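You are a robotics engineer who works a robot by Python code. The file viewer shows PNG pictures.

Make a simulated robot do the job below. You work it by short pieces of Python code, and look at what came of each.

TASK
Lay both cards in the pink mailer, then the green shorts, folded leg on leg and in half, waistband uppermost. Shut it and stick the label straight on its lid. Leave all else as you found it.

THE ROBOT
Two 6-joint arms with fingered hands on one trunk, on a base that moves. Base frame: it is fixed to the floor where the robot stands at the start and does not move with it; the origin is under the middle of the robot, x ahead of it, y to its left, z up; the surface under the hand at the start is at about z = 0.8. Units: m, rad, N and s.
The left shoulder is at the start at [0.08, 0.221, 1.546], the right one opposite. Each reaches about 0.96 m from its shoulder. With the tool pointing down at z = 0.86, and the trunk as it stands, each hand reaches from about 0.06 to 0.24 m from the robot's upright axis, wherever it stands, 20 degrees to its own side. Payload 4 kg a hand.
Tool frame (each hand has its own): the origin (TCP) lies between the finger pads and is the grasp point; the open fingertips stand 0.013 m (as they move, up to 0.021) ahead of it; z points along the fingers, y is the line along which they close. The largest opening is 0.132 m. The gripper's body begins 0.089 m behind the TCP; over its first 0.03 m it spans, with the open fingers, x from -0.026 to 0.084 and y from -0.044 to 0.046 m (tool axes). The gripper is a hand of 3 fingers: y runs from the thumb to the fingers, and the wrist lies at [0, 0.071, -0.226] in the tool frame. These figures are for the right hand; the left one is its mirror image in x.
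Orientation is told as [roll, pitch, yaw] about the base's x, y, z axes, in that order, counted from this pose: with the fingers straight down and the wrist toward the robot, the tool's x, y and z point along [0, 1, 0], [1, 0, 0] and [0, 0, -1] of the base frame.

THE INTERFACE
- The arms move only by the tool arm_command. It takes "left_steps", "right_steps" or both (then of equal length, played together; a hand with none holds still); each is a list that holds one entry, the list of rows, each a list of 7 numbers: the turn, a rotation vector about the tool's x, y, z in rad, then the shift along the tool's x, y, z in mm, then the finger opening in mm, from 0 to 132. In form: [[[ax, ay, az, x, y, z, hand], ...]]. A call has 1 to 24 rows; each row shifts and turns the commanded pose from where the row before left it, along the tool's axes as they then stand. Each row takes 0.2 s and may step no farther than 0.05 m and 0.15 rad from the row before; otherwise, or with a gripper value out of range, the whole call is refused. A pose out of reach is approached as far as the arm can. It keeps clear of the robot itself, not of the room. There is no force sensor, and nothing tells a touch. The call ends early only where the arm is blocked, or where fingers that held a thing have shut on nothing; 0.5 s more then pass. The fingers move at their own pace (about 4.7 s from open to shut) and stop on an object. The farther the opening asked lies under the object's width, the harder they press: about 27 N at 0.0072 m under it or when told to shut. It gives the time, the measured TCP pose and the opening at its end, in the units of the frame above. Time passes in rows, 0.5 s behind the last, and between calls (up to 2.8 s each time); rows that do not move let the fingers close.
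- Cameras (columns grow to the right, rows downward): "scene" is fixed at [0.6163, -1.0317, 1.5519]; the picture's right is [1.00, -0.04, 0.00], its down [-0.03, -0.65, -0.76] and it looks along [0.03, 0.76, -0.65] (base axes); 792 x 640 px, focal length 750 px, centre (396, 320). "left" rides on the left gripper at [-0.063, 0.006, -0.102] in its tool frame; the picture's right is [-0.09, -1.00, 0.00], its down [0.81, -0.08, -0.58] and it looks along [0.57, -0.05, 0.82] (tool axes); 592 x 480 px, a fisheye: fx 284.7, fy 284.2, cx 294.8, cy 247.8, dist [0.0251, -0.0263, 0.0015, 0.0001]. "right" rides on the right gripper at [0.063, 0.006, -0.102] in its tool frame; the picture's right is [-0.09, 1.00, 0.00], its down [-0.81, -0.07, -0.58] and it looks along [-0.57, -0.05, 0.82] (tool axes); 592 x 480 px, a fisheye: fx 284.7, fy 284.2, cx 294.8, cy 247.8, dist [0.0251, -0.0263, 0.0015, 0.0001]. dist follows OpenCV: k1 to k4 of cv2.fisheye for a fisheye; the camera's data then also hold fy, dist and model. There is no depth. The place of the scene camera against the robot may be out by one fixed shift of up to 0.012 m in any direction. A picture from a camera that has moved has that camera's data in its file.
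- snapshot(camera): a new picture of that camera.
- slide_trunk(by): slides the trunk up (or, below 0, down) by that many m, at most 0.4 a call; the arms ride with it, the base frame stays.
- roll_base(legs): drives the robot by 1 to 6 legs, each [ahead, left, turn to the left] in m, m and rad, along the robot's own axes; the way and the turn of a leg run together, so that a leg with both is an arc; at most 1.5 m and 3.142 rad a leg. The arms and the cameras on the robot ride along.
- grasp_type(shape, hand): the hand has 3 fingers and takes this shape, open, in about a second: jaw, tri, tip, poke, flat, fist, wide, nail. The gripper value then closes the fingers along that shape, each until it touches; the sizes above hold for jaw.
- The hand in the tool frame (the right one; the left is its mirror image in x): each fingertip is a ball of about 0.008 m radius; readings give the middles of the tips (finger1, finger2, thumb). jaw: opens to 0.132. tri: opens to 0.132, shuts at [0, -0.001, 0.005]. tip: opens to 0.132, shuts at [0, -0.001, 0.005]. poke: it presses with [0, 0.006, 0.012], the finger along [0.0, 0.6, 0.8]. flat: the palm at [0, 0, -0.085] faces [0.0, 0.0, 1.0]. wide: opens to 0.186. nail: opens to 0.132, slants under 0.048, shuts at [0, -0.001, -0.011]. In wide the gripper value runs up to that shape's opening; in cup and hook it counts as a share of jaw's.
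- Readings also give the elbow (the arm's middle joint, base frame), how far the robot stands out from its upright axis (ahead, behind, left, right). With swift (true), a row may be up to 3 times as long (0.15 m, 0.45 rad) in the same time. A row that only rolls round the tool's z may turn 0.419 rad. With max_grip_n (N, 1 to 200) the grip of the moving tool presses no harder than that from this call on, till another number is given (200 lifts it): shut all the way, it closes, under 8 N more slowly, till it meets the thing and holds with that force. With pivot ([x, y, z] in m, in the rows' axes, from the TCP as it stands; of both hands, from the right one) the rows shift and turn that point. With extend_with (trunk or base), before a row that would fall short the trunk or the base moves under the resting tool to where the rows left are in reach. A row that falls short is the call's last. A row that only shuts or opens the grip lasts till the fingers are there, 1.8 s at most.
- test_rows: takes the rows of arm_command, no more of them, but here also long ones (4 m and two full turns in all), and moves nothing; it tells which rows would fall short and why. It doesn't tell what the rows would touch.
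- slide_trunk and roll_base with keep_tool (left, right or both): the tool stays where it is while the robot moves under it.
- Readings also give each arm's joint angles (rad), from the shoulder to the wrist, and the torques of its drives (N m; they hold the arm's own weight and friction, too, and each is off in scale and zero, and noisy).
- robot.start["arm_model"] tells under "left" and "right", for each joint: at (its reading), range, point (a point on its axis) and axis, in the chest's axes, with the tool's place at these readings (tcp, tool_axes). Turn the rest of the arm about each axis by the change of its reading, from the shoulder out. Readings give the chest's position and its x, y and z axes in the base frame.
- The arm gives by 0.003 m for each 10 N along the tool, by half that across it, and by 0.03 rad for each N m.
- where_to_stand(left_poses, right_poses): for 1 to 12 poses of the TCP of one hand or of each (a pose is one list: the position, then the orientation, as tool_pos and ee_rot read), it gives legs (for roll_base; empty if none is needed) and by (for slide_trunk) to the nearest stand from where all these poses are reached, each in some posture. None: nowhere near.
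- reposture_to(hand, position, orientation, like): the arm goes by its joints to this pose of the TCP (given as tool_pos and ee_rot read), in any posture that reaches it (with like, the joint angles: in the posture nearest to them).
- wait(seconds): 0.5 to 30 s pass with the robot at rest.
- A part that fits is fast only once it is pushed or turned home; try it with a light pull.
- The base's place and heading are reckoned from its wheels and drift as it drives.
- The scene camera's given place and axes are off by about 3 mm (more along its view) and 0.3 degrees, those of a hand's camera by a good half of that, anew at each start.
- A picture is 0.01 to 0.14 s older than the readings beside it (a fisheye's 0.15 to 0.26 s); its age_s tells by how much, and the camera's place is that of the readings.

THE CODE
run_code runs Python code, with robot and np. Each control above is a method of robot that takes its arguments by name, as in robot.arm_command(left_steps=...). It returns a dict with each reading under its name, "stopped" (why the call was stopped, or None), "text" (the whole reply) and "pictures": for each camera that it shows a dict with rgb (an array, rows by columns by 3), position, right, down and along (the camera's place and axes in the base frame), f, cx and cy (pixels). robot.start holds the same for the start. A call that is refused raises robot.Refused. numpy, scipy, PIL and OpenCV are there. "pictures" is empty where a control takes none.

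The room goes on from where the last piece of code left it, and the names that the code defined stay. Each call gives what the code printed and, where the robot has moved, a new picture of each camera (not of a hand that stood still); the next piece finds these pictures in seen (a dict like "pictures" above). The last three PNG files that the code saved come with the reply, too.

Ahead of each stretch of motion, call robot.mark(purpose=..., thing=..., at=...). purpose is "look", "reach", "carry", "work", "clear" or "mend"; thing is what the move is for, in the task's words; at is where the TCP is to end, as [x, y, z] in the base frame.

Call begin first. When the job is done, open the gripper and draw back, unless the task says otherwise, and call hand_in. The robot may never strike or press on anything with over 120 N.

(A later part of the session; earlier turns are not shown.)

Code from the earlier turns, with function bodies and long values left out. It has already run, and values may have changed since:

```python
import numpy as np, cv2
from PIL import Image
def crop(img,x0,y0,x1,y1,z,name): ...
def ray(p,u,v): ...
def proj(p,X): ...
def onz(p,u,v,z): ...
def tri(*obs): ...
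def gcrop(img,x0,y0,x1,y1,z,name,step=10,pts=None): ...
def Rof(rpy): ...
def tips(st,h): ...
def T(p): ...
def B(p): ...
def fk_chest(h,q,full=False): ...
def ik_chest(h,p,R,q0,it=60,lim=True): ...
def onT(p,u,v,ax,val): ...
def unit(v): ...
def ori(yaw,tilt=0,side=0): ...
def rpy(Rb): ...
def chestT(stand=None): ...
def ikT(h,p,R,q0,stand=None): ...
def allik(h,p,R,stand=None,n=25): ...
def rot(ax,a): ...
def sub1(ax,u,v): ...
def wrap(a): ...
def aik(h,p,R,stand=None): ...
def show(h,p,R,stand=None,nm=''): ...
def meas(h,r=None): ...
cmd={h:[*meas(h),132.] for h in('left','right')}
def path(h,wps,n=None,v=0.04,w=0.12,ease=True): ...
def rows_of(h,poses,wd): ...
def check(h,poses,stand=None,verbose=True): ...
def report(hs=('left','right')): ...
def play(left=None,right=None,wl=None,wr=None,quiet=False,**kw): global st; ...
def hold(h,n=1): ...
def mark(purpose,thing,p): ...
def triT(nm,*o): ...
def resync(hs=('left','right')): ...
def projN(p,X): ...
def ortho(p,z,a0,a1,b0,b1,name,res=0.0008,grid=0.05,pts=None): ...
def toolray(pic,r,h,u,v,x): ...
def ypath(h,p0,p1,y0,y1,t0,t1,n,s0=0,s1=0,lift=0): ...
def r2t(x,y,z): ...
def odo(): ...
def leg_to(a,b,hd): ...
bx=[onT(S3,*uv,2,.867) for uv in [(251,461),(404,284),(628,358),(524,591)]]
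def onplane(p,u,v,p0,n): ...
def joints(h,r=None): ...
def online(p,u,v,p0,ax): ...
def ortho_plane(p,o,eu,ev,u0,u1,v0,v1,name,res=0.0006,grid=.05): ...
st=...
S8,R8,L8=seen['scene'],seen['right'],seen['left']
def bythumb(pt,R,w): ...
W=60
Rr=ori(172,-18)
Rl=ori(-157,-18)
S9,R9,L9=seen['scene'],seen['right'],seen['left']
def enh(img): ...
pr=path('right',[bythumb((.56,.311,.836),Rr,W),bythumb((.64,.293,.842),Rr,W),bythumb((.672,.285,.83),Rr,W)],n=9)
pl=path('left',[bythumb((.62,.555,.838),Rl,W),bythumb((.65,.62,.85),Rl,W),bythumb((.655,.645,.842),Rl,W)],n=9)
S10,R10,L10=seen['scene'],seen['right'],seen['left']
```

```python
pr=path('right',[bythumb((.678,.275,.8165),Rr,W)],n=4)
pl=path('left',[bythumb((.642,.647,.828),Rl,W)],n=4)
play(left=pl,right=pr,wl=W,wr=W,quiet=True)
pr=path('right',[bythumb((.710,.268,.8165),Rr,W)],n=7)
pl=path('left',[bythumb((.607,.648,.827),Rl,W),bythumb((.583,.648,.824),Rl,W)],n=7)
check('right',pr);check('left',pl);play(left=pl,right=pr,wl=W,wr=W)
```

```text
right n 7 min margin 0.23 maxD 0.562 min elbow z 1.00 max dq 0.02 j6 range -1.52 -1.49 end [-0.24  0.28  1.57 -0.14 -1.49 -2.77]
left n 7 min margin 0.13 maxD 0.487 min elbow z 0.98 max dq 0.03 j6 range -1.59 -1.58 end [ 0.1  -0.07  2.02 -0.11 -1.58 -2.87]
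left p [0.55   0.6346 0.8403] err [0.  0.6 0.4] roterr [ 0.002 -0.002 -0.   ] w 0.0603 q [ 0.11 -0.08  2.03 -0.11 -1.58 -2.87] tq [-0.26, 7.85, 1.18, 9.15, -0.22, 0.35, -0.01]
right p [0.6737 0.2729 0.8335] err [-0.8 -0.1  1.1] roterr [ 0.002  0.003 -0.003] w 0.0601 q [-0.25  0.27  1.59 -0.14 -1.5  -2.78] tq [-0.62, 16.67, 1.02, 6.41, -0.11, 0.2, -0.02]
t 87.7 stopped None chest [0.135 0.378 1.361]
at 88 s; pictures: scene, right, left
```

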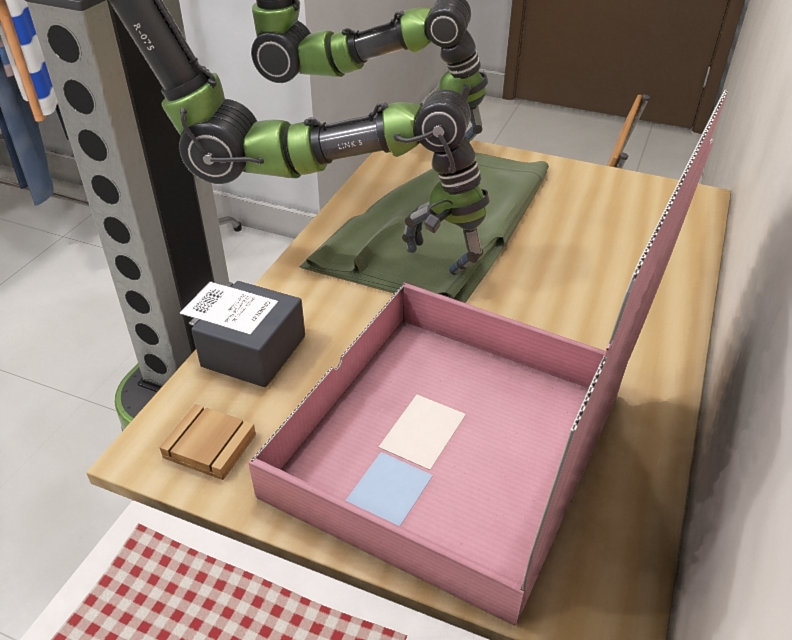

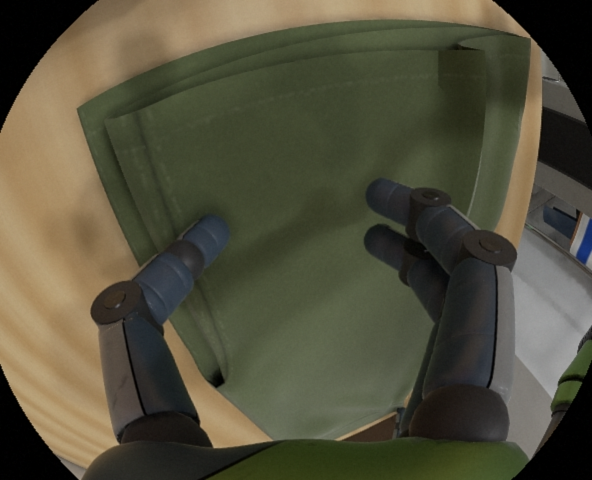

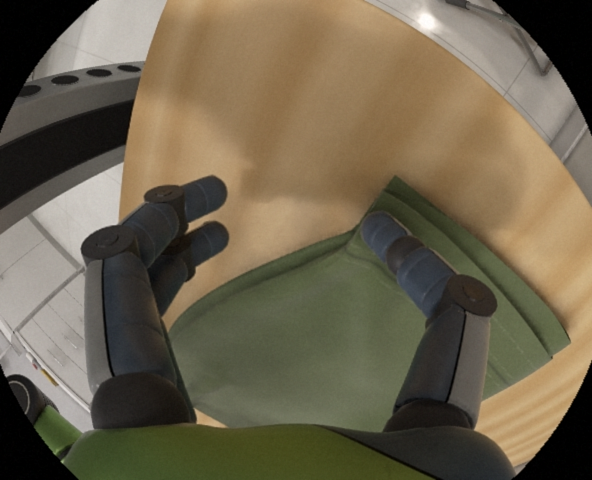

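```python
R11=seen['right']
pr=path('right',[bythumb((.710,.268,.8138),Rr,W)],n=2,ease=False)
pr2=[bythumb((.710+.003*i,.268-.0007*i,.8138),Rr,W) for i in range(1,5)]
pl=path('left',[bythumb((.59,.655,.86),Rl,W)],n=6)
play(left=pl,right=pr+pr2,wl=W,wr=W)
R12=robot.snapshot(camera='right')['pictures']['right']
a=ortho({**R11,'rgb':enh(R11['rgb'])},0.806,0.42,0.82,0.16,0.42,None,res=0.0005,grid=.02)
b=ortho({**R12,'rgb':enh(R12['rgb'])},0.806,0.42,0.82,0.16,0.42,None,res=0.0005,grid=.02)
Image.fromarray(np.hstack([a,b])).save('a.png')
```

```text
left p [0.5563 0.6416 0.8757] err [-0.7  0.6 -0.2] roterr [ 0.002 -0.002 -0.   ] w 0.0603 q [ 0.13 -0.03  2.09 -0.1  -1.69 -2.9 ] tq [-0.11, 9.69, 1.16, 9.03, -0.17, 0.28, -0.05]
right p [0.6855 0.2703 0.8306] err [-1.   0.1  0.9] roterr [ 0.003  0.003 -0.003] w 0.059 q [-0.24  0.3   1.54 -0.14 -1.48 -2.78] tq [-0.05, 17.08, 0.79, 5.52, -0.08, 0.32, -0.03]
t 89.3 stopped None chest [0.135 0.378 1.361]
at 89 s; pictures: scene, right, left, a.png
```

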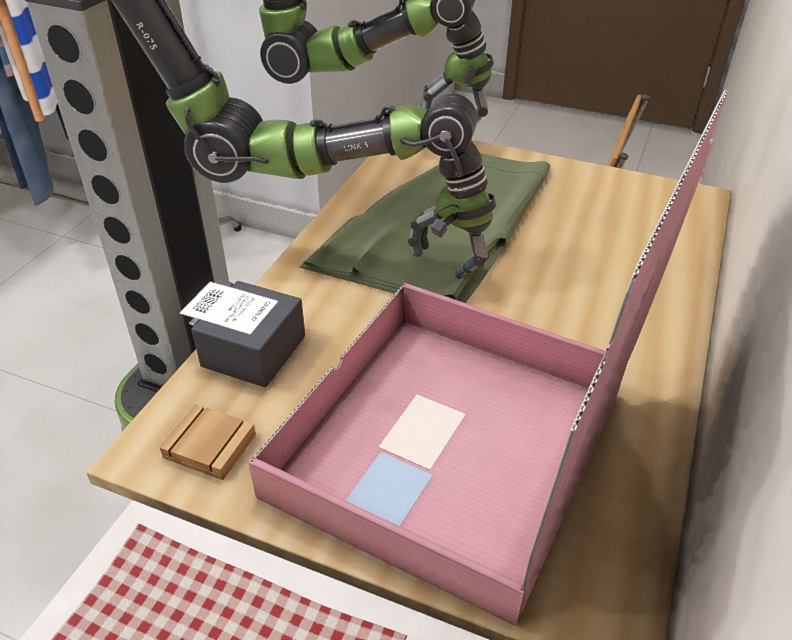

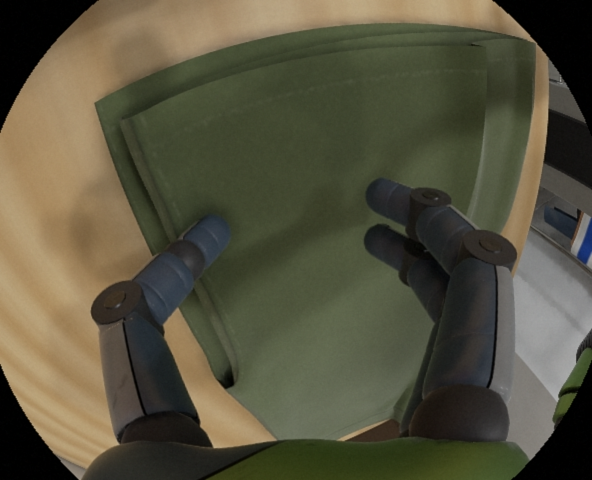

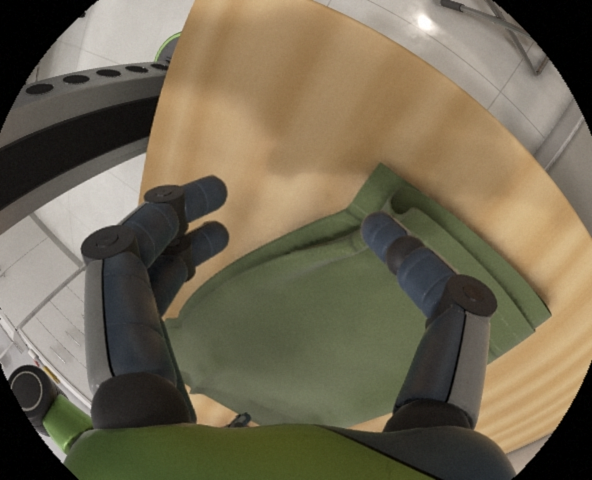

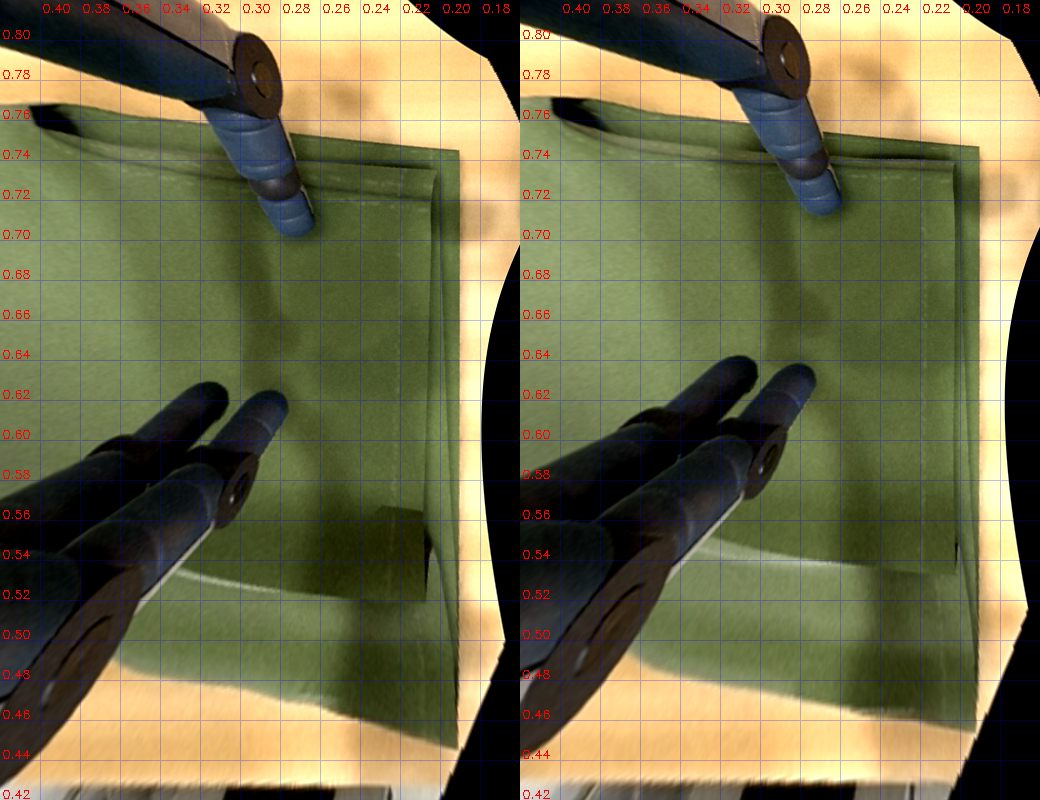

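```python
pr=[bythumb((.722+.0033*i,.2652-.001*i,.8138),Rr,W) for i in range(1,4)]+[bythumb((.732,.262,z),Rr,W) for z in(.82,.835,.855,.87)]
play(right=pr,wr=W)
S13=robot.snapshot(camera='scene')['pictures']['scene']
gcrop(enh(S13['rgb']),290,120,560,310,4.2,'a.png')
gcrop(enh(seen['left']['rgb']),300,140,500,300,5,'b.png')
```

```text
right p [0.6958 0.2667 0.8864] err [-0.7 -0.3  0.5] roterr [ 0.003  0.003 -0.003] w 0.0603 q [-0.22  0.36  1.62 -0.14 -1.61 -2.81] tq [-0.71, 17.7, 0.72, 6.6, 0.05, 0.03, -0.02]
t 91.3 stopped None chest [0.135 0.378 1.361]
at 91 s; pictures: scene, right, a.png, b.png
```

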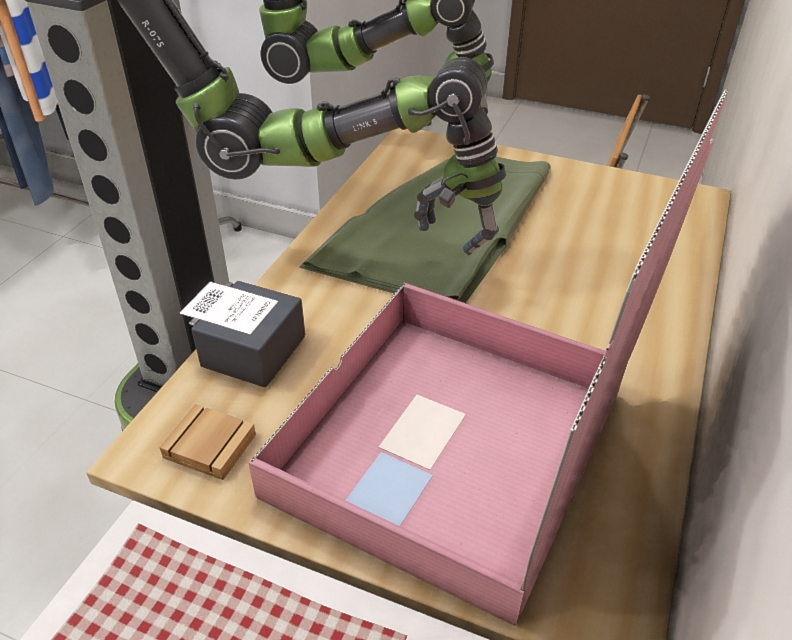

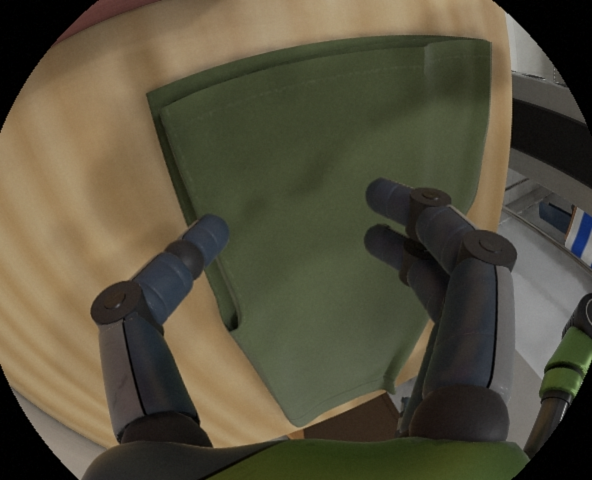

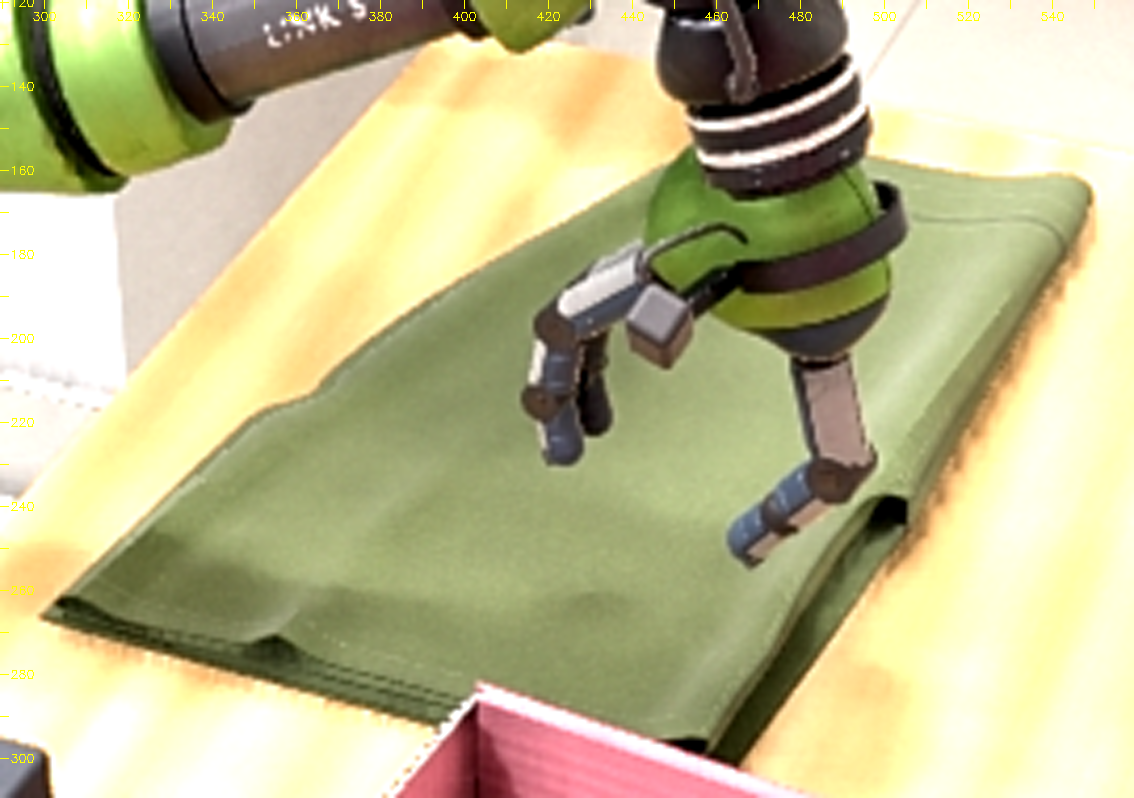

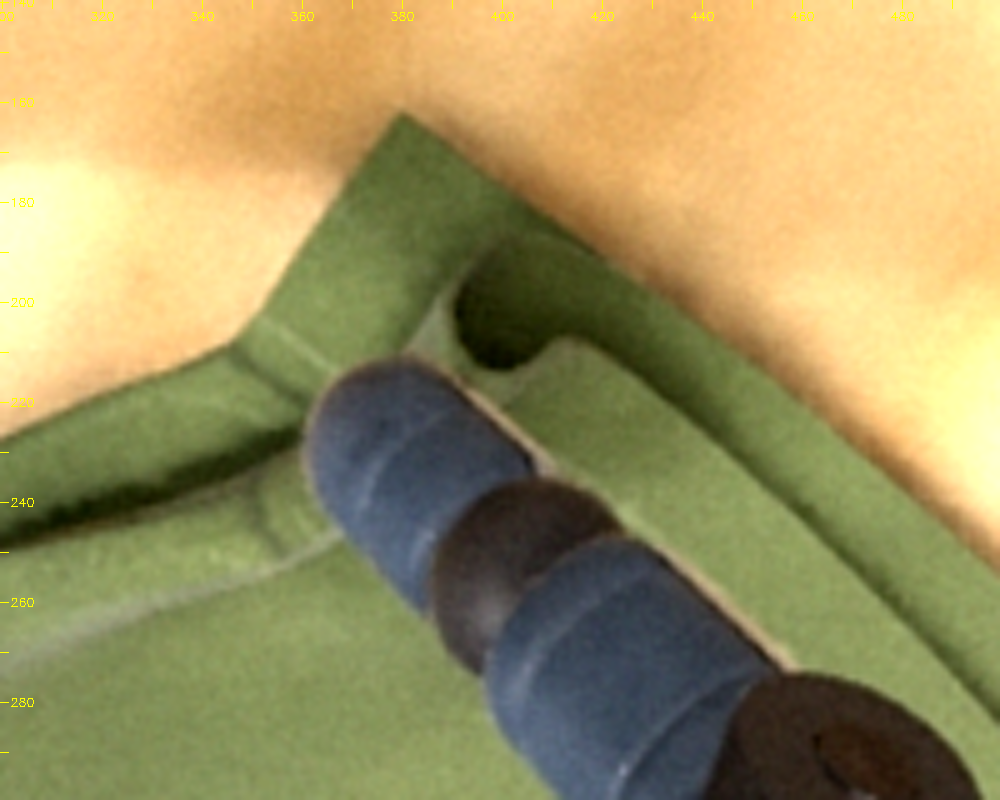

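```python
R13=seen['right'];S13=seen['scene']
ortho(S13,0.806,0.40,0.85,0.14,0.74,'a.png',res=0.0006,grid=.05)
ortho(R13,0.806,0.40,0.85,0.14,0.74,'b.png',res=0.0006,grid=.05)
def spheres(h,p,R,stand=None):
    o,D,e,w=aik(h,p,R,stand);q=o[0][0];c,Rc=chestT(stand)
    pt,Rt,pts,axs=fk_chest(h,q,True);P=c+pts@Rc.T;A=axs@Rc.T;sx=1 if h=='right' else -1;p=np.asarray(p,float)
    S=[(P[1]+(P[3]-P[1])*t,.06) for t in(.4,.7)]+[(P[3],.07)]+[(P[4]+(P[5]-P[4])*t,.047) for t in(-.2,0,.25,.5,.75)]
    S+=[(P[5]+A[5]*t,.05) for t in(-.025,.025)]+[(P[6],.045),(p+R@[0,.005,-.125],.05),(p+R@[sx*.068,.006,-.105],.022),(p+R@[-sx*.04,0,-.125],.022),(p+R@[0,.035,-.05],.025),(p+R@[0,-.035,-.05],.02),(p,.02)]
    return np.array([x for x,_ in S]),np.array([r for _,r in S]),o[0][1],D,q
def pair(L,Rr_,stand=None):
    a,ra,ml,Dl,ql=spheres('left',*L,stand);b,rb,mr,Dr,qr=spheres('right',*Rr_,stand)
    return (np.linalg.norm(a[:,None]-b[None],axis=2)-ra[:,None]-rb[None]).min(),ml,mr,Dl,Dr
res=[]
for a0 in(.14,.18,.22,.26):
  for b0 in(.08,.14,.2,.26):
    for hd in(0,15,30,45):
      for z in(1.36,1.42,1.48):
        sd=(a0,b0,hd,z);c,ml,mr,Dl,Dr=pair(((.53,.43,.815),ori(95)),((.738,.43,.815),ori(95)),sd)
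        if max(Dl,Dr)<.714: res.append((min(c/.04,ml/.15,mr/.15),sd,round(c,3),round(ml,2),round(mr,2),round(Dl,3),round(Dr,3)))
res.sort(key=lambda x:-x[0])
for r in res[:12]:print(r)
print('outward',pair(((.54,.43,.815),ori(90)),((.73,.43,.815),ori(-90))))
```

```text
(np.float64(0.736996318852021), (0.14, 0.14, 45, 1.42), np.float64(0.029), np.float64(0.31), np.float64(0.16), np.float64(0.63), np.float64(0.704))
(np.float64(0.736996318852021), (0.14, 0.2, 45, 1.48), np.float64(0.029), np.float64(0.52), np.float64(0.28), np.float64(0.658), np.float64(0.703))
(np.float64(0.736996318852021), (0.14, 0.26, 15, 1.36), np.float64(0.029), np.float64(0.27), np.float64(0.14), np.float64(0.482), np.float64(0.704))
(np.float64(0.736996318852021), (0.14, 0.26, 30, 1.42), np.float64(0.029), np.float64(0.42), np.float64(0.13), np.float64(0.568), np.float64(0.681))
(np.float64(0.736996318852021), (0.18, 0.2, 30, 1.42), np.float64(0.029), np.float64(0.31), np.float64(0.12), np.float64(0.543), np.float64(0.695))
(np.float64(0.736996318852021), (0.18, 0.2, 45, 1.48), np.float64(0.029), np.float64(0.47), np.float64(0.18), np.float64(0.629), np.float64(0.682))
(np.float64(0.736996318852021), (0.18, 0.26, 15, 1.42), np.float64(0.029), np.float64(0.4), np.float64(0.23), np.float64(0.497), np.float64(0.709))
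(np.float64(0.736996318852021), (0.18, 0.26, 30, 1.48), np.float64(0.029), np.float64(0.54), np.float64(0.25), np.float64(0.583), np.float64(0.694))
(np.float64(0.736996318852021), (0.18, 0.26, 45, 1.48), np.float64(0.029), np.float64(0.55), np.float64(0.15), np.float64(0.624), np.float64(0.649))
(np.float64(0.736996318852021), (0.22, 0.08, 45, 1.42), np.float64(0.029), np.float64(0.15), np.float64(0.11), np.float64(0.59), np.float64(0.708))
(np.float64(0.736996318852021), (0.22, 0.14, 45, 1.48), np.float64(0.029), np.float64(0.35), np.float64(0.19), np.float64(0.613), np.float64(0.701))
(np.float64(0.736996318852021), (0.22, 0.2, 30, 1.48), np.float64(0.029), np.float64(0.42), np.float64(0.27), np.float64(0.562), np.float64(0.71))
outward (np.float64(0.0406167832052246), np.float64(0.40436136183610283), np.float64(0.6072312015895769), np.float64(0.46991111314050404), np.float64(0.6427861151856789))
at 91 s; pictures: a.png, b.png
```

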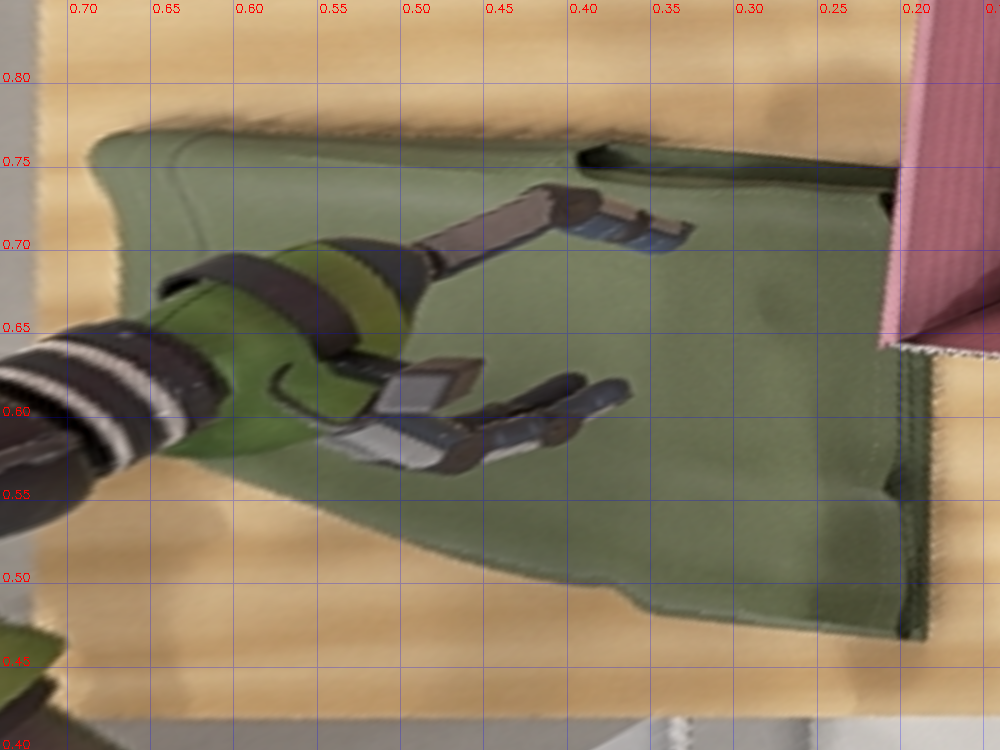

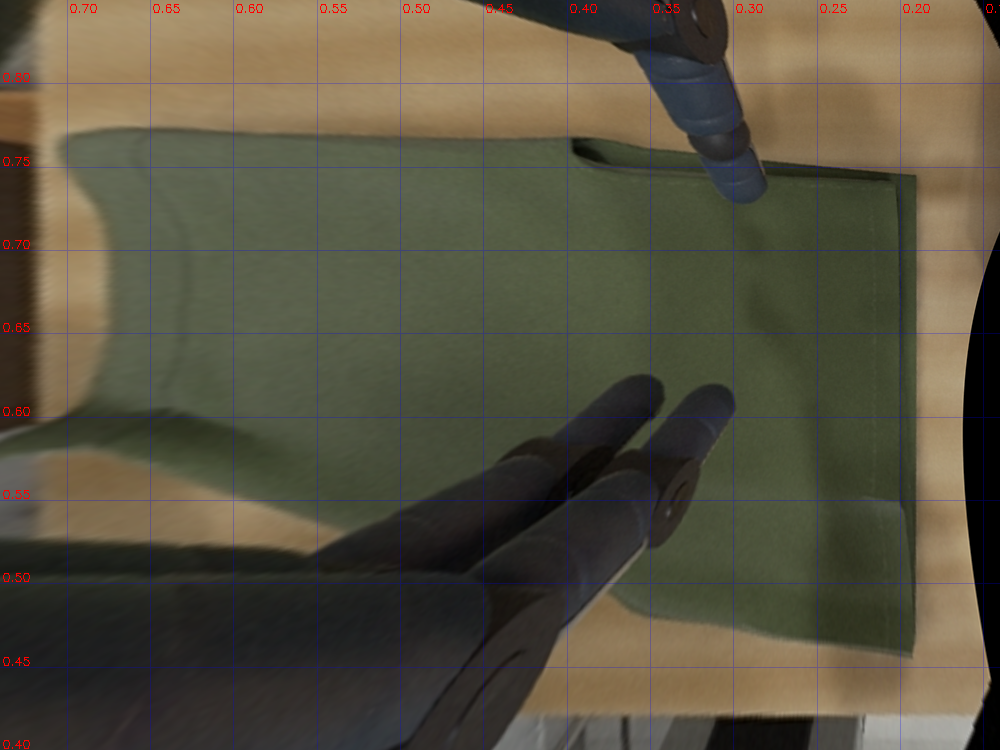

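```python
PL=np.array([.534,.435,.8145]);PR=np.array([.735,.435,.8145])
res=[]
for a0 in(.10,.12,.14,.16,.18):
  for b0 in(.22,.25,.28,.31):
    for hd in(5,10,15,20,25):
        sd=(a0,b0,hd,1.361);L=(PL,ori(97));Rr_=(PR,ori(97))
        a,ra,ml,Dl,ql=spheres('left',*L,sd);b,rb,mr,Dr,qr=spheres('right',*Rr_,sd)
        M=np.linalg.norm(a[:,None]-b[None],axis=2)-ra[:,None]-rb[None];c=M[:12,:12].min()
        if max(Dl,Dr)<.711: res.append((round(min(c/.05,ml/.2,mr/.2),2),sd,round(c,3),round(M.min(),3),round(ml,2),round(mr,2),round(Dl,3),round(Dr,3)))
res.sort(key=lambda x:-x[0])
for r in res[:8]:print(*r)
bxo=np.array(bx)+[-.005,.004,0];print(bxo)
# laying poses
for sd in[(.12,-.0,-6.3,1.55),(.14,.04,-6.3,1.55),(.14,.04,-6.3,1.52)]:
    for a,z,t in[(.93,1.12,-45),(.945,1.03,-45),(.73,.84,-25)]:
        print(sd,a,np.round(pair(((a,.02,z),ori(-6,t)),((a-.02,-.18,z),ori(-6,t)),sd),3))
```

```text
0.72 (0.12, 0.22, 25, 1.361) 0.037 0.024 0.25 0.14 0.534 0.705
0.7 (0.14, 0.25, 15, 1.361) 0.035 0.024 0.27 0.18 0.485 0.71
0.68 (0.18, 0.28, 5, 1.361) 0.034 0.024 0.32 0.14 0.428 0.702
0.63 (0.12, 0.25, 20, 1.361) 0.031 0.024 0.29 0.16 0.516 0.705
0.61 (0.16, 0.28, 10, 1.361) 0.032 0.024 0.32 0.12 0.455 0.697
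0.61 (0.18, 0.25, 10, 1.361) 0.041 0.024 0.26 0.12 0.442 0.703
0.59 (0.14, 0.28, 10, 1.361) 0.029 0.024 0.32 0.2 0.469 0.71
0.57 (0.18, 0.22, 15, 1.361) 0.047 0.024 0.21 0.11 0.458 0.706
[[ 0.6283 -0.2312  0.867 ]
 [ 0.6676  0.1399  0.867 ]
 [ 0.9994  0.1064  0.867 ]
 [ 0.9596 -0.2681  0.867 ]]
(0.12, -0.0, -6.3, 1.55) 0.93 [0.021 0.315 0.33  0.659 0.664]
(0.12, -0.0, -6.3, 1.55) 0.945 [0.021 0.568 0.49  0.707 0.712]
(0.12, -0.0, -6.3, 1.55) 0.73 [0.021 0.55  0.533 0.696 0.693]
(0.14, 0.04, -6.3, 1.55) 0.93 [0.021 0.296 0.269 0.653 0.642]
(0.14, 0.04, -6.3, 1.55) 0.945 [0.021 0.625 0.58  0.702 0.692]
(0.14, 0.04, -6.3, 1.55) 0.73 [0.021 0.551 0.477 0.695 0.677]
(0.14, 0.04, -6.3, 1.52) 0.93 [0.021 0.221 0.194 0.644 0.633]
(0.14, 0.04, -6.3, 1.52) 0.945 [0.021 0.516 0.48  0.689 0.679]
(0.14, 0.04, -6.3, 1.52) 0.73 [0.021 0.424 0.365 0.675 0.656]
at 91 s; pictures: none, as the robot has not moved
```

```python
def restand(p,R,frm,to):
    Rz=rot([0,0,1],np.radians(to[2]-frm[2]));return Rz@(np.array(p)-[frm[0],frm[1],0])+[to[0],to[1],0],Rz@R
def fkT(h,q,stand=None):
    c,Rc=chestT(stand);p,R=fk_chest(h,q);U,_,V=np.linalg.svd(R);return c+Rc@p,Rc@U@V
def jpath(h,p1,R1,n,bump=None,u=None,q1=None):
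    q0=aik(h,*cmd[h][:2])[0][0][0];q1=aik(h,p1,R1)[0][0][0] if q1 is None else q1
    if u is None:
        sp=np.ones(n);sp[[0,-1]]=.35;sp[[1,-2]]=.75;u=np.cumsum(sp)/sp.sum()
    e0=cmd[h][0]-fkT(h,q0)[0];e1=np.array(p1)-fkT(h,q1)[0];out=[]
    for x in u:
        p,R=fkT(h,q0+(q1-q0)*x);out.append((p+e0*(1-x)+e1*x+(np.array(bump)*np.sin(np.pi*x) if bump is not None else 0),R))
    out[-1]=(np.array(p1,float),R1);return out
SC=(.145,.25,15)
now=odo()
hl=restand(PL+[0,0,.06],ori(97,-10),SC,now);hr=restand(PR+[0,0,.06],ori(97,-14),SC,now)
print(hl[0],hr[0]);show('left',*hl);show('right',*hr)
pl=jpath('left',*hl,24,bump=[-.01,.03,0]);
u=np.clip((np.arange(1,25)-4)/20,0,1);u=u*u*(3-2*u)
pr=jpath('right',*hr,24,u=u)
check('left',pl);check('right',pr)
print(np.array([np.r_[a[0],b[0],pair(a,b)[0]] for a,b in zip(pl,pr)]).round(3))
print(max(np.linalg.norm(r[:3]) for r in rows_of('left',pl,60)))
r=robot.test_rows(left_steps=[rows_of('left',pl,60)],right_steps=[rows_of('right',pr,60)]);print(r['text'][:600])
```

```text
[0.5581 0.4536 0.8745] [0.7523 0.4014 0.8745]
 l q [-0.32  0.03  2.02  0.55 -1.89  1.96] m 0.11 D 0.448 elb [0.26 0.58 0.99] wr [0.56 0.48 1.11]
 r q [-0.44  0.65  1.1  -0.41 -1.98 -1.11] m 0.03 D 0.652 elb [0.44 0.27 1.09] wr [0.75 0.42 1.11]
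left n 24 min margin 0.11 maxD 0.448 min elbow z 0.99 max dq 0.23 j6 range -1.89 -1.69 end [-0.32  0.03  2.02  0.55 -1.89  1.96]
right n 24 min margin 0.03 maxD 0.652 min elbow z 1.02 max dq 0.13 j6 range -1.98 -1.61 end [-0.44  0.65  1.1  -0.41 -1.98 -1.11]
[[0.559 0.632 0.876 0.696 0.267 0.886 0.251]
 [0.565 0.612 0.877 0.696 0.267 0.886 0.249]
 [0.575 0.587 0.881 0.696 0.267 0.886 0.247]
 [0.586 0.565 0.887 0.696 0.267 0.886 0.244]
 [0.598 0.546 0.894 0.696 0.268 0.886 0.241]
 [0.611 0.529 0.902 0.696 0.273 0.885 0.221]
 [0.624 0.516 0.91  0.696 0.279 0.885 0.198]
 [0.637 0.506 0.918 0.696 0.288 0.884 0.175]
 [0.65  0.499 0.925 0.697 0.298 0.883 0.155]
 [0.661 0.494 0.93  0.698 0.31  0.882 0.137]
 [0.671 0.492 0.933 0.7   0.322 0.882 0.121]
 [0.678 0.492 0.933 0.704 0.334 0.881 0.107]
 [0.683 0.492 0.932 0.708 0.346 0.88  0.094]
 [0.686 0.494 0.929 0.712 0.358 0.879 0.084]
 [0.684 0.495 0.923 0.718 0.368 0.878 0.075]
 [0.68  0.496 0.916 0.723 0.377 0.877 0.071]
 [0.672 0.495 0.908 0.729 0.384 0.876 0.07 ]
 [0.66  0.494 0.9   0.735 0.39  0.875 0.062]
 [0.645 0.49  0.892 0.74  0.394 0.875 0.054]
 [0.628 0.485 0.885 0.744 0.397 0.874 0.041]
 [0.607 0.477 0.879 0.747 0.399 0.874 0.031]
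 [0.585 0.467 0.876 0.75  0.401 0.874 0.027]
 [0.567 0.458 0.874 0.752 0.401 0.874 0.026]
 [0.558 0.454 0.874 0.752 0.401 0.874 0.027]]
0.19983652001518756
every row is in reach
left fingertips at the last pose, as now bent (base frame): [[0.728, 0.201, 0.876], [0.708, 0.214, 0.876], [0.677, 0.144, 0.864]]
right fingertips at the last pose, as now bent (base frame): [[0.862, 0.085, 0.88], [0.882, 0.071, 0.88], [0.831, 0.015, 0.862]]
at 91 s; pictures: scene
```

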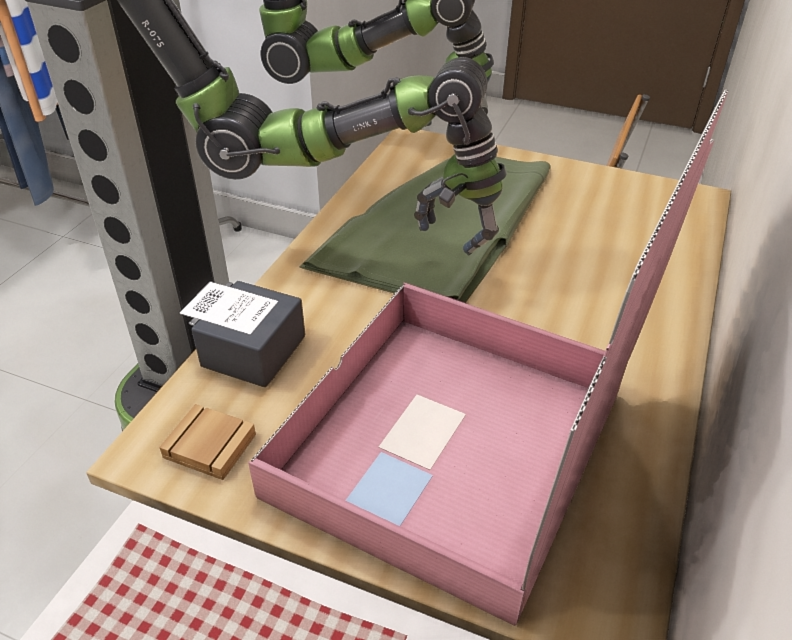

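```python
hl=restand(PL+[-.01,0,.06],ori(97,-12),SC,now);hr=restand(PR+[.005,0,.06],ori(97,-23),SC,now)
pl=jpath('left',*hl,24,bump=[-.015,.03,0]);pr=jpath('right',*hr,24,u=u)
check('left',pl);check('right',pr);print(min(pair(a,b)[0] for a,b in zip(pl,pr)))
mark('reach','green shorts',PL)
play(left=pl,right=pr,wl=60,wr=60,swift=True)
if not st['stopped']:
    st=robot.roll_base(legs=[leg_to(*SC)]);print(odo(),st['stopped']);resync();report()
```

```text
left n 24 min margin 0.11 maxD 0.440 min elbow z 0.98 max dq 0.23 j6 range -1.9 -1.69 end [-0.34  0.01  2.04  0.51 -1.9   1.97]
right n 24 min margin 0.08 maxD 0.637 min elbow z 1.02 max dq 0.13 j6 range -1.93 -1.61 end [-0.38  0.6   1.18 -0.27 -1.93 -1.12]
0.0461937085202938
left p [0.5482 0.4563 0.875 ] err [-0.3  0.2  0.5] roterr [-0.002 -0.002 -0.003] w 0.0603 q [-0.34 -0.    2.06  0.5  -1.9   1.98] tq [0.53, 10.06, 1.14, 8.32, 0.28, 0.21, -0.03]
right p [0.7566 0.4003 0.8754] err [-0.5  0.1  0.9] roterr [ 0.001 -0.001 -0.004] w 0.0603 q [-0.39  0.59  1.21 -0.28 -1.94 -1.13] tq [-0.71, 22.0, 0.71, 5.67, -0.05, -0.1, 0.05]
t 96.7 stopped None chest [0.135 0.378 1.361]
(np.float64(0.13924521724099873), np.float64(0.24963657479525528), np.float64(14.973238585210595)) None
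left p [0.5234 0.4338 0.8752] err [0. 0. 0.] roterr [0. 0. 0.] w 0.0603 q [-0.34 -0.    2.06  0.5  -1.9   1.98] tq [0.24, 9.73, 1.12, 8.65, 0.14, 0.27, -0.05]
right p [0.7395 0.4332 0.8752] err [0. 0. 0.] roterr [0. 0. 0.] w 0.0603 q [-0.39  0.59  1.21 -0.28 -1.94 -1.13] tq [-1.01, 21.8, 1.23, 6.09, 0.07, -0.13, 0.03]
t 98.5 stopped None chest [0.145 0.251 1.361]
at 98 s; pictures: scene, right, left
```

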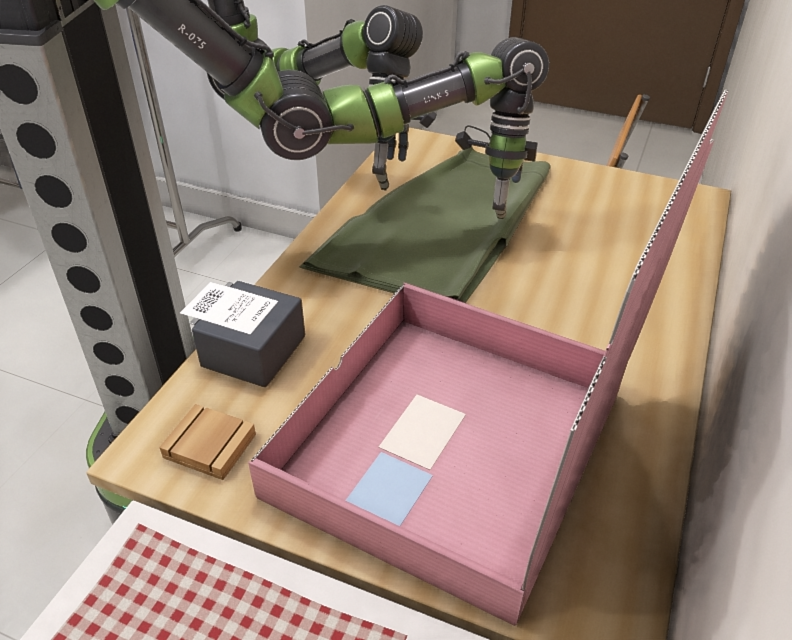

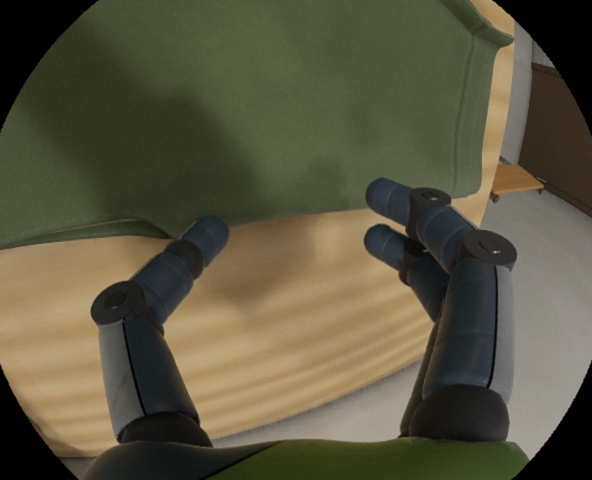

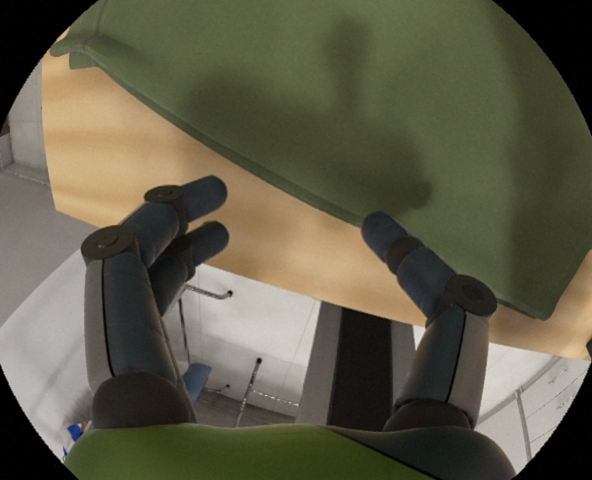

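```python
S14,R14,L14=seen['scene'],seen['right'],seen['left']
ortho({**L14,'rgb':enh(L14['rgb'])},0.807,0.38,0.66,0.14,0.76,'a.png',res=0.0006,grid=.02)
ortho({**R14,'rgb':enh(R14['rgb'])},0.81,0.56,0.84,0.14,0.76,'b.png',res=0.0006,grid=.02)
print(onT(L14,549,319,2,.805),onT(L14,70,69,2,.805),onT(L14,55,209,2,.8))
```

```text
[0.4717 0.1772 0.805 ] [0.5788 0.6663 0.805 ] [0.4129 0.7324 0.8   ]
at 98 s; pictures: a.png, b.png
```

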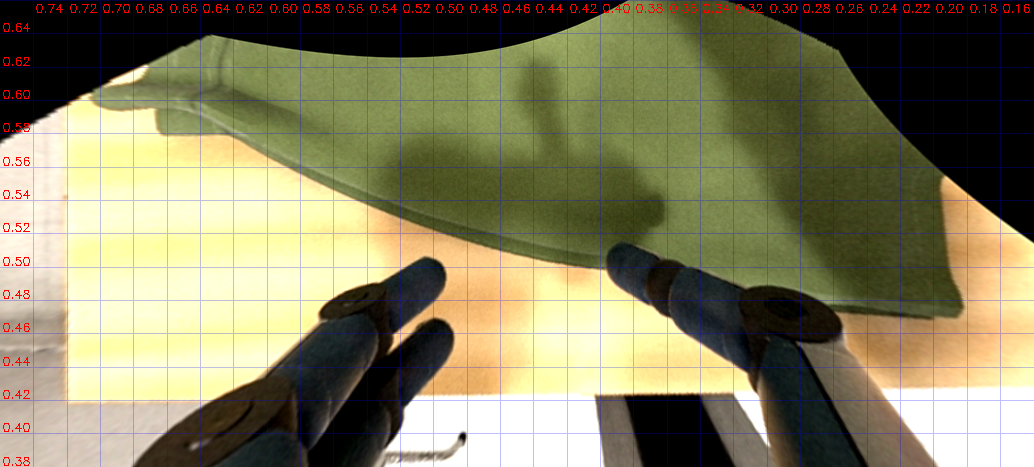

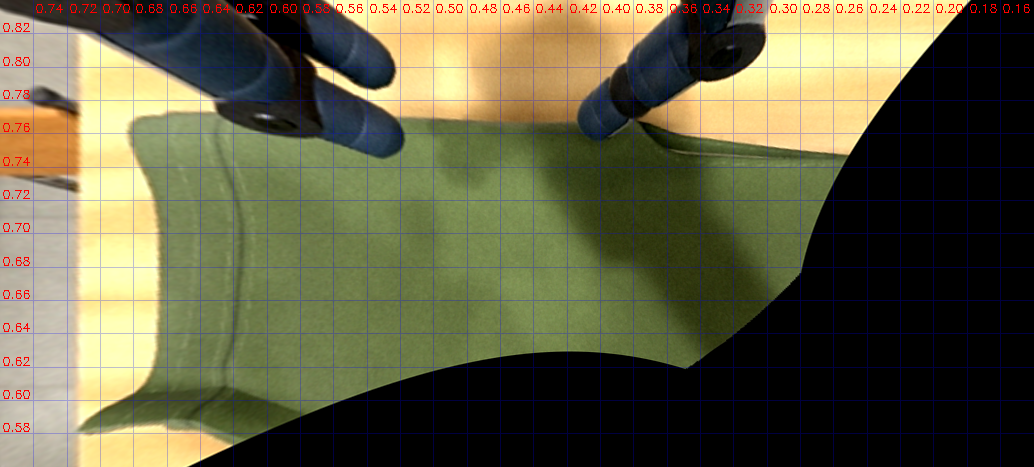

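```python
PL=np.array([.540,.433,.8145]);PR=np.array([.737,.433,.8145])
pl=path('left',[(PL+[0,0,.022],ori(97,-1)),(PL,ori(97))],n=10)
pr=path('right',[(PR+[0,0,.022],ori(97,-5)),(PR,ori(97))],n=10)
check('left',pl);check('right',pr);print(min(pair(a,b)[0] for a,b in zip(pl,pr)))
r=robot.test_rows(left_steps=[rows_of('left',pl,60)],right_steps=[rows_of('right',pr,60)]);print(r['text'][:600])
if 'fall short' not in r['text']: play(left=pl,right=pr,wl=60,wr=60)
```

```text
left n 10 min margin 0.11 maxD 0.490 min elbow z 0.99 max dq 0.03 j6 range -1.89 -1.73 end [-0.21 -0.02  1.86  0.71 -1.73  1.8 ]
right n 10 min margin 0.06 maxD 0.712 min elbow z 1.07 max dq 0.12 j6 range -1.94 -1.81 end [-0.52  0.85  0.53 -0.55 -1.81 -0.93]
0.020190396559387216
every row is in reach
left fingertips at the last pose, as now bent (base frame): [[0.696, 0.197, 0.809], [0.673, 0.205, 0.809], [0.661, 0.128, 0.81]]
right fingertips at the last pose, as now bent (base frame): [[0.852, 0.122, 0.81], [0.874, 0.114, 0.81], [0.839, 0.045, 0.811]]
left p [0.5399 0.434  0.8173] err [-0.1  1.   2.8] roterr [ 0.    -0.007  0.002] w 0.0603 q [-0.21 -0.03  1.88  0.7  -1.73  1.8 ] tq [-0.37, 7.71, 1.16, 6.15, -0.01, 0.48, -0.12]
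right p [0.7369 0.4351 0.8175] err [-0.1  2.1  3. ] roterr [-0.002 -0.002 -0.003] w 0.0603 q [-0.52  0.83  0.58 -0.56 -1.84 -0.95] tq [-0.66, 20.74, 0.78, 2.81, 0.2, -0.21, 0.02]
t 101.1 stopped None chest [0.143 0.253 1.361]
at 101 s; pictures: scene, right, left
```

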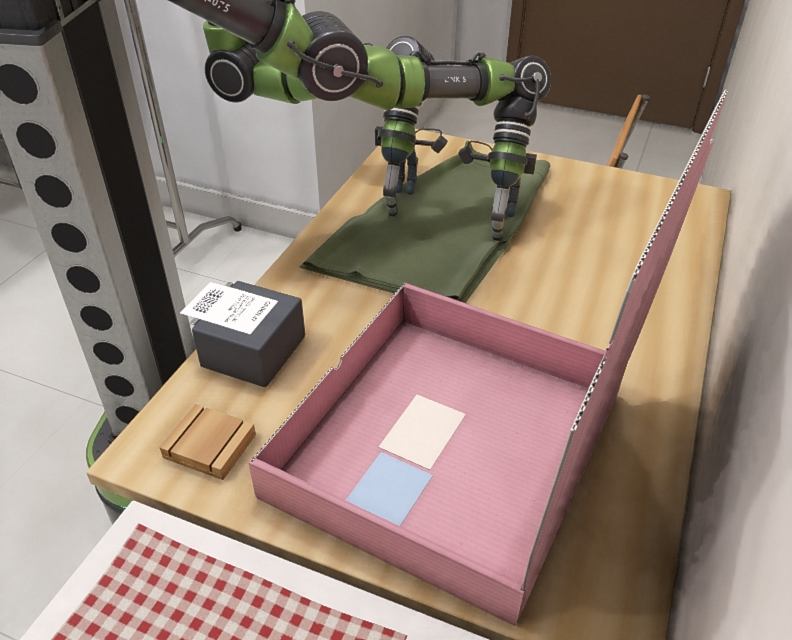

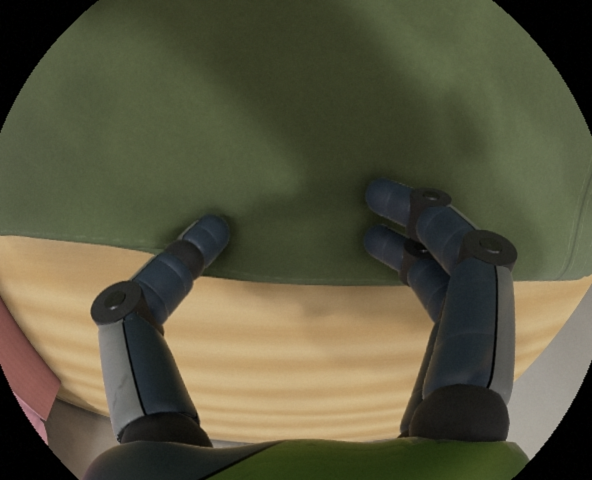

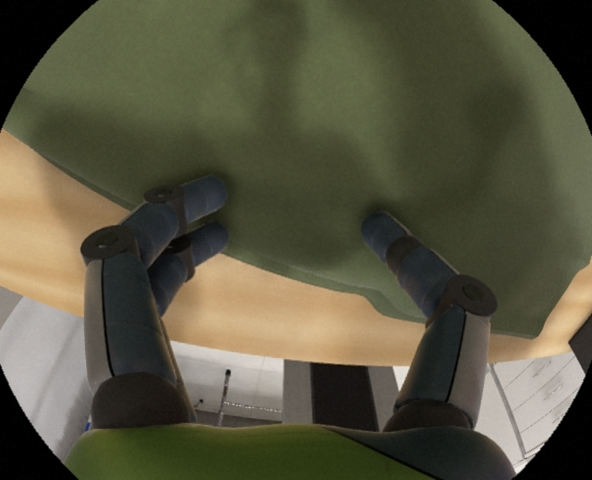

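```python
play(left=hold('left',2),right=hold('right',2),wl=0,wr=0,max_grip_n=25)
mark('work','green shorts',PL+[0,0,.29])
pl=path('left',[(PL+[0,0,.06],ori(97,-12))],n=8)
pr=path('right',[(PR+[0,0,.06],ori(97,-22))],n=8)
check('left',pl);check('right',pr);print(min(pair(a,b)[0] for a,b in zip(pl,pr)))
play(left=pl,right=pr,wl=0,wr=0)
```

```text
left p [0.5403 0.434  0.8175] err [0.3 1.  3. ] roterr [ 0.002 -0.009  0.002] w 0.0083 q [-0.21 -0.03  1.88  0.71 -1.73  1.8 ] tq [-0.22, 6.89, 1.15, 6.21, 0.15, -0.09, 0.07]
right p [0.7368 0.4353 0.8182] err [-0.2  2.3  3.7] roterr [-0.    -0.    -0.003] w 0.0094 q [-0.52  0.83  0.58 -0.56 -1.84 -0.95] tq [-0.13, 19.43, 0.77, 3.45, -0.1, 0.04, 0.03]
t 105.0 stopped None chest [0.143 0.253 1.361]
left n 8 min margin 0.11 maxD 0.489 min elbow z 0.99 max dq 0.03 j6 range -1.89 -1.74 end [-0.34  0.05  1.99  0.51 -1.89  1.97]
right n 8 min margin 0.07 maxD 0.708 min elbow z 1.07 max dq 0.13 j6 range -1.93 -1.83 end [-0.39  0.6   1.18 -0.29 -1.93 -1.12]
0.020584794229152145
left p [0.54   0.4339 0.8746] err [0.  0.9 0.1] roterr [ 0.003 -0.002 -0.   ] w 0.0081 q [-0.34  0.04  2.01  0.51 -1.9   1.97] tq [0.11, 10.76, 1.08, 8.86, 0.26, 0.03, 0.05]
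right p [0.736  0.434  0.8748] err [-1.   1.   0.3] roterr [ 0.002 -0.001  0.002] w 0.0088 q [-0.4   0.59  1.21 -0.29 -1.95 -1.12] tq [-0.32, 22.06, 1.08, 5.72, 0.0, 0.11, 0.11]
t 107.2 stopped None chest [0.145 0.253 1.361]
at 107 s; pictures: scene, right, left
```

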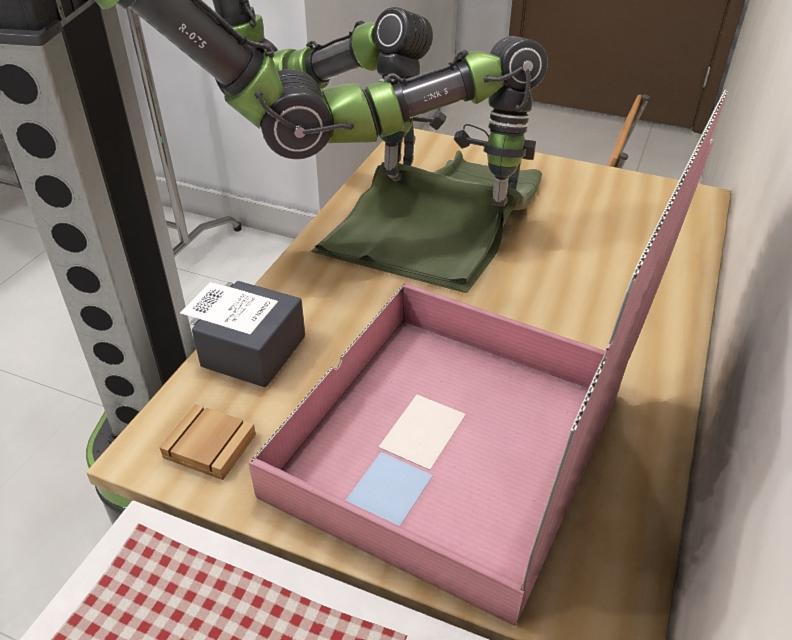

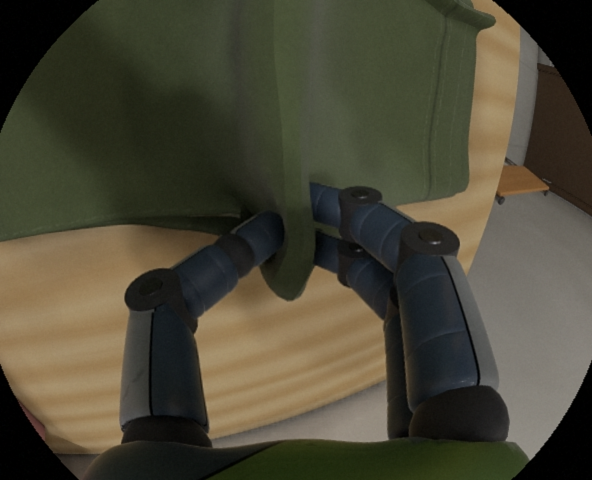

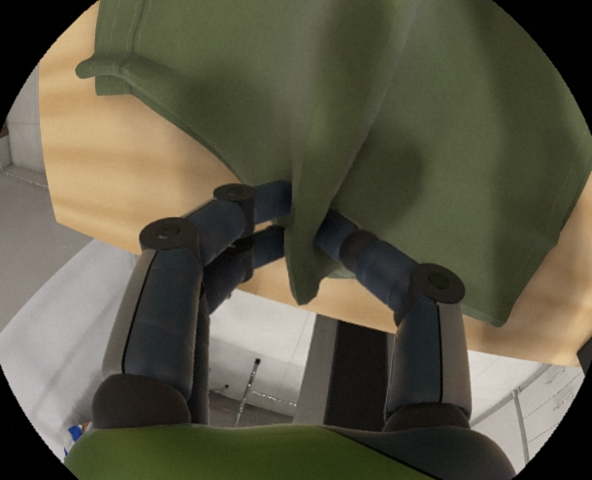

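```python
st=robot.slide_trunk(by=0.19);resync();report()
```

```text
left p [0.5395 0.4339 1.0636] err [0. 0. 0.] roterr [0. 0. 0.] w 0.0081 q [-0.34  0.04  2.01  0.51 -1.89  1.97] tq [0.57, 10.25, 1.14, 8.8, 0.27, -0.05, 0.03]
right p [0.7363 0.4337 1.0635] err [0. 0. 0.] roterr [0. 0. 0.] w 0.0088 q [-0.4   0.59  1.21 -0.29 -1.95 -1.12] tq [-0.31, 22.49, 0.6, 6.62, -0.12, 0.17, 0.19]
t 110.0 stopped None chest [0.145 0.253 1.551]
at 110 s; pictures: scene, right, left
```

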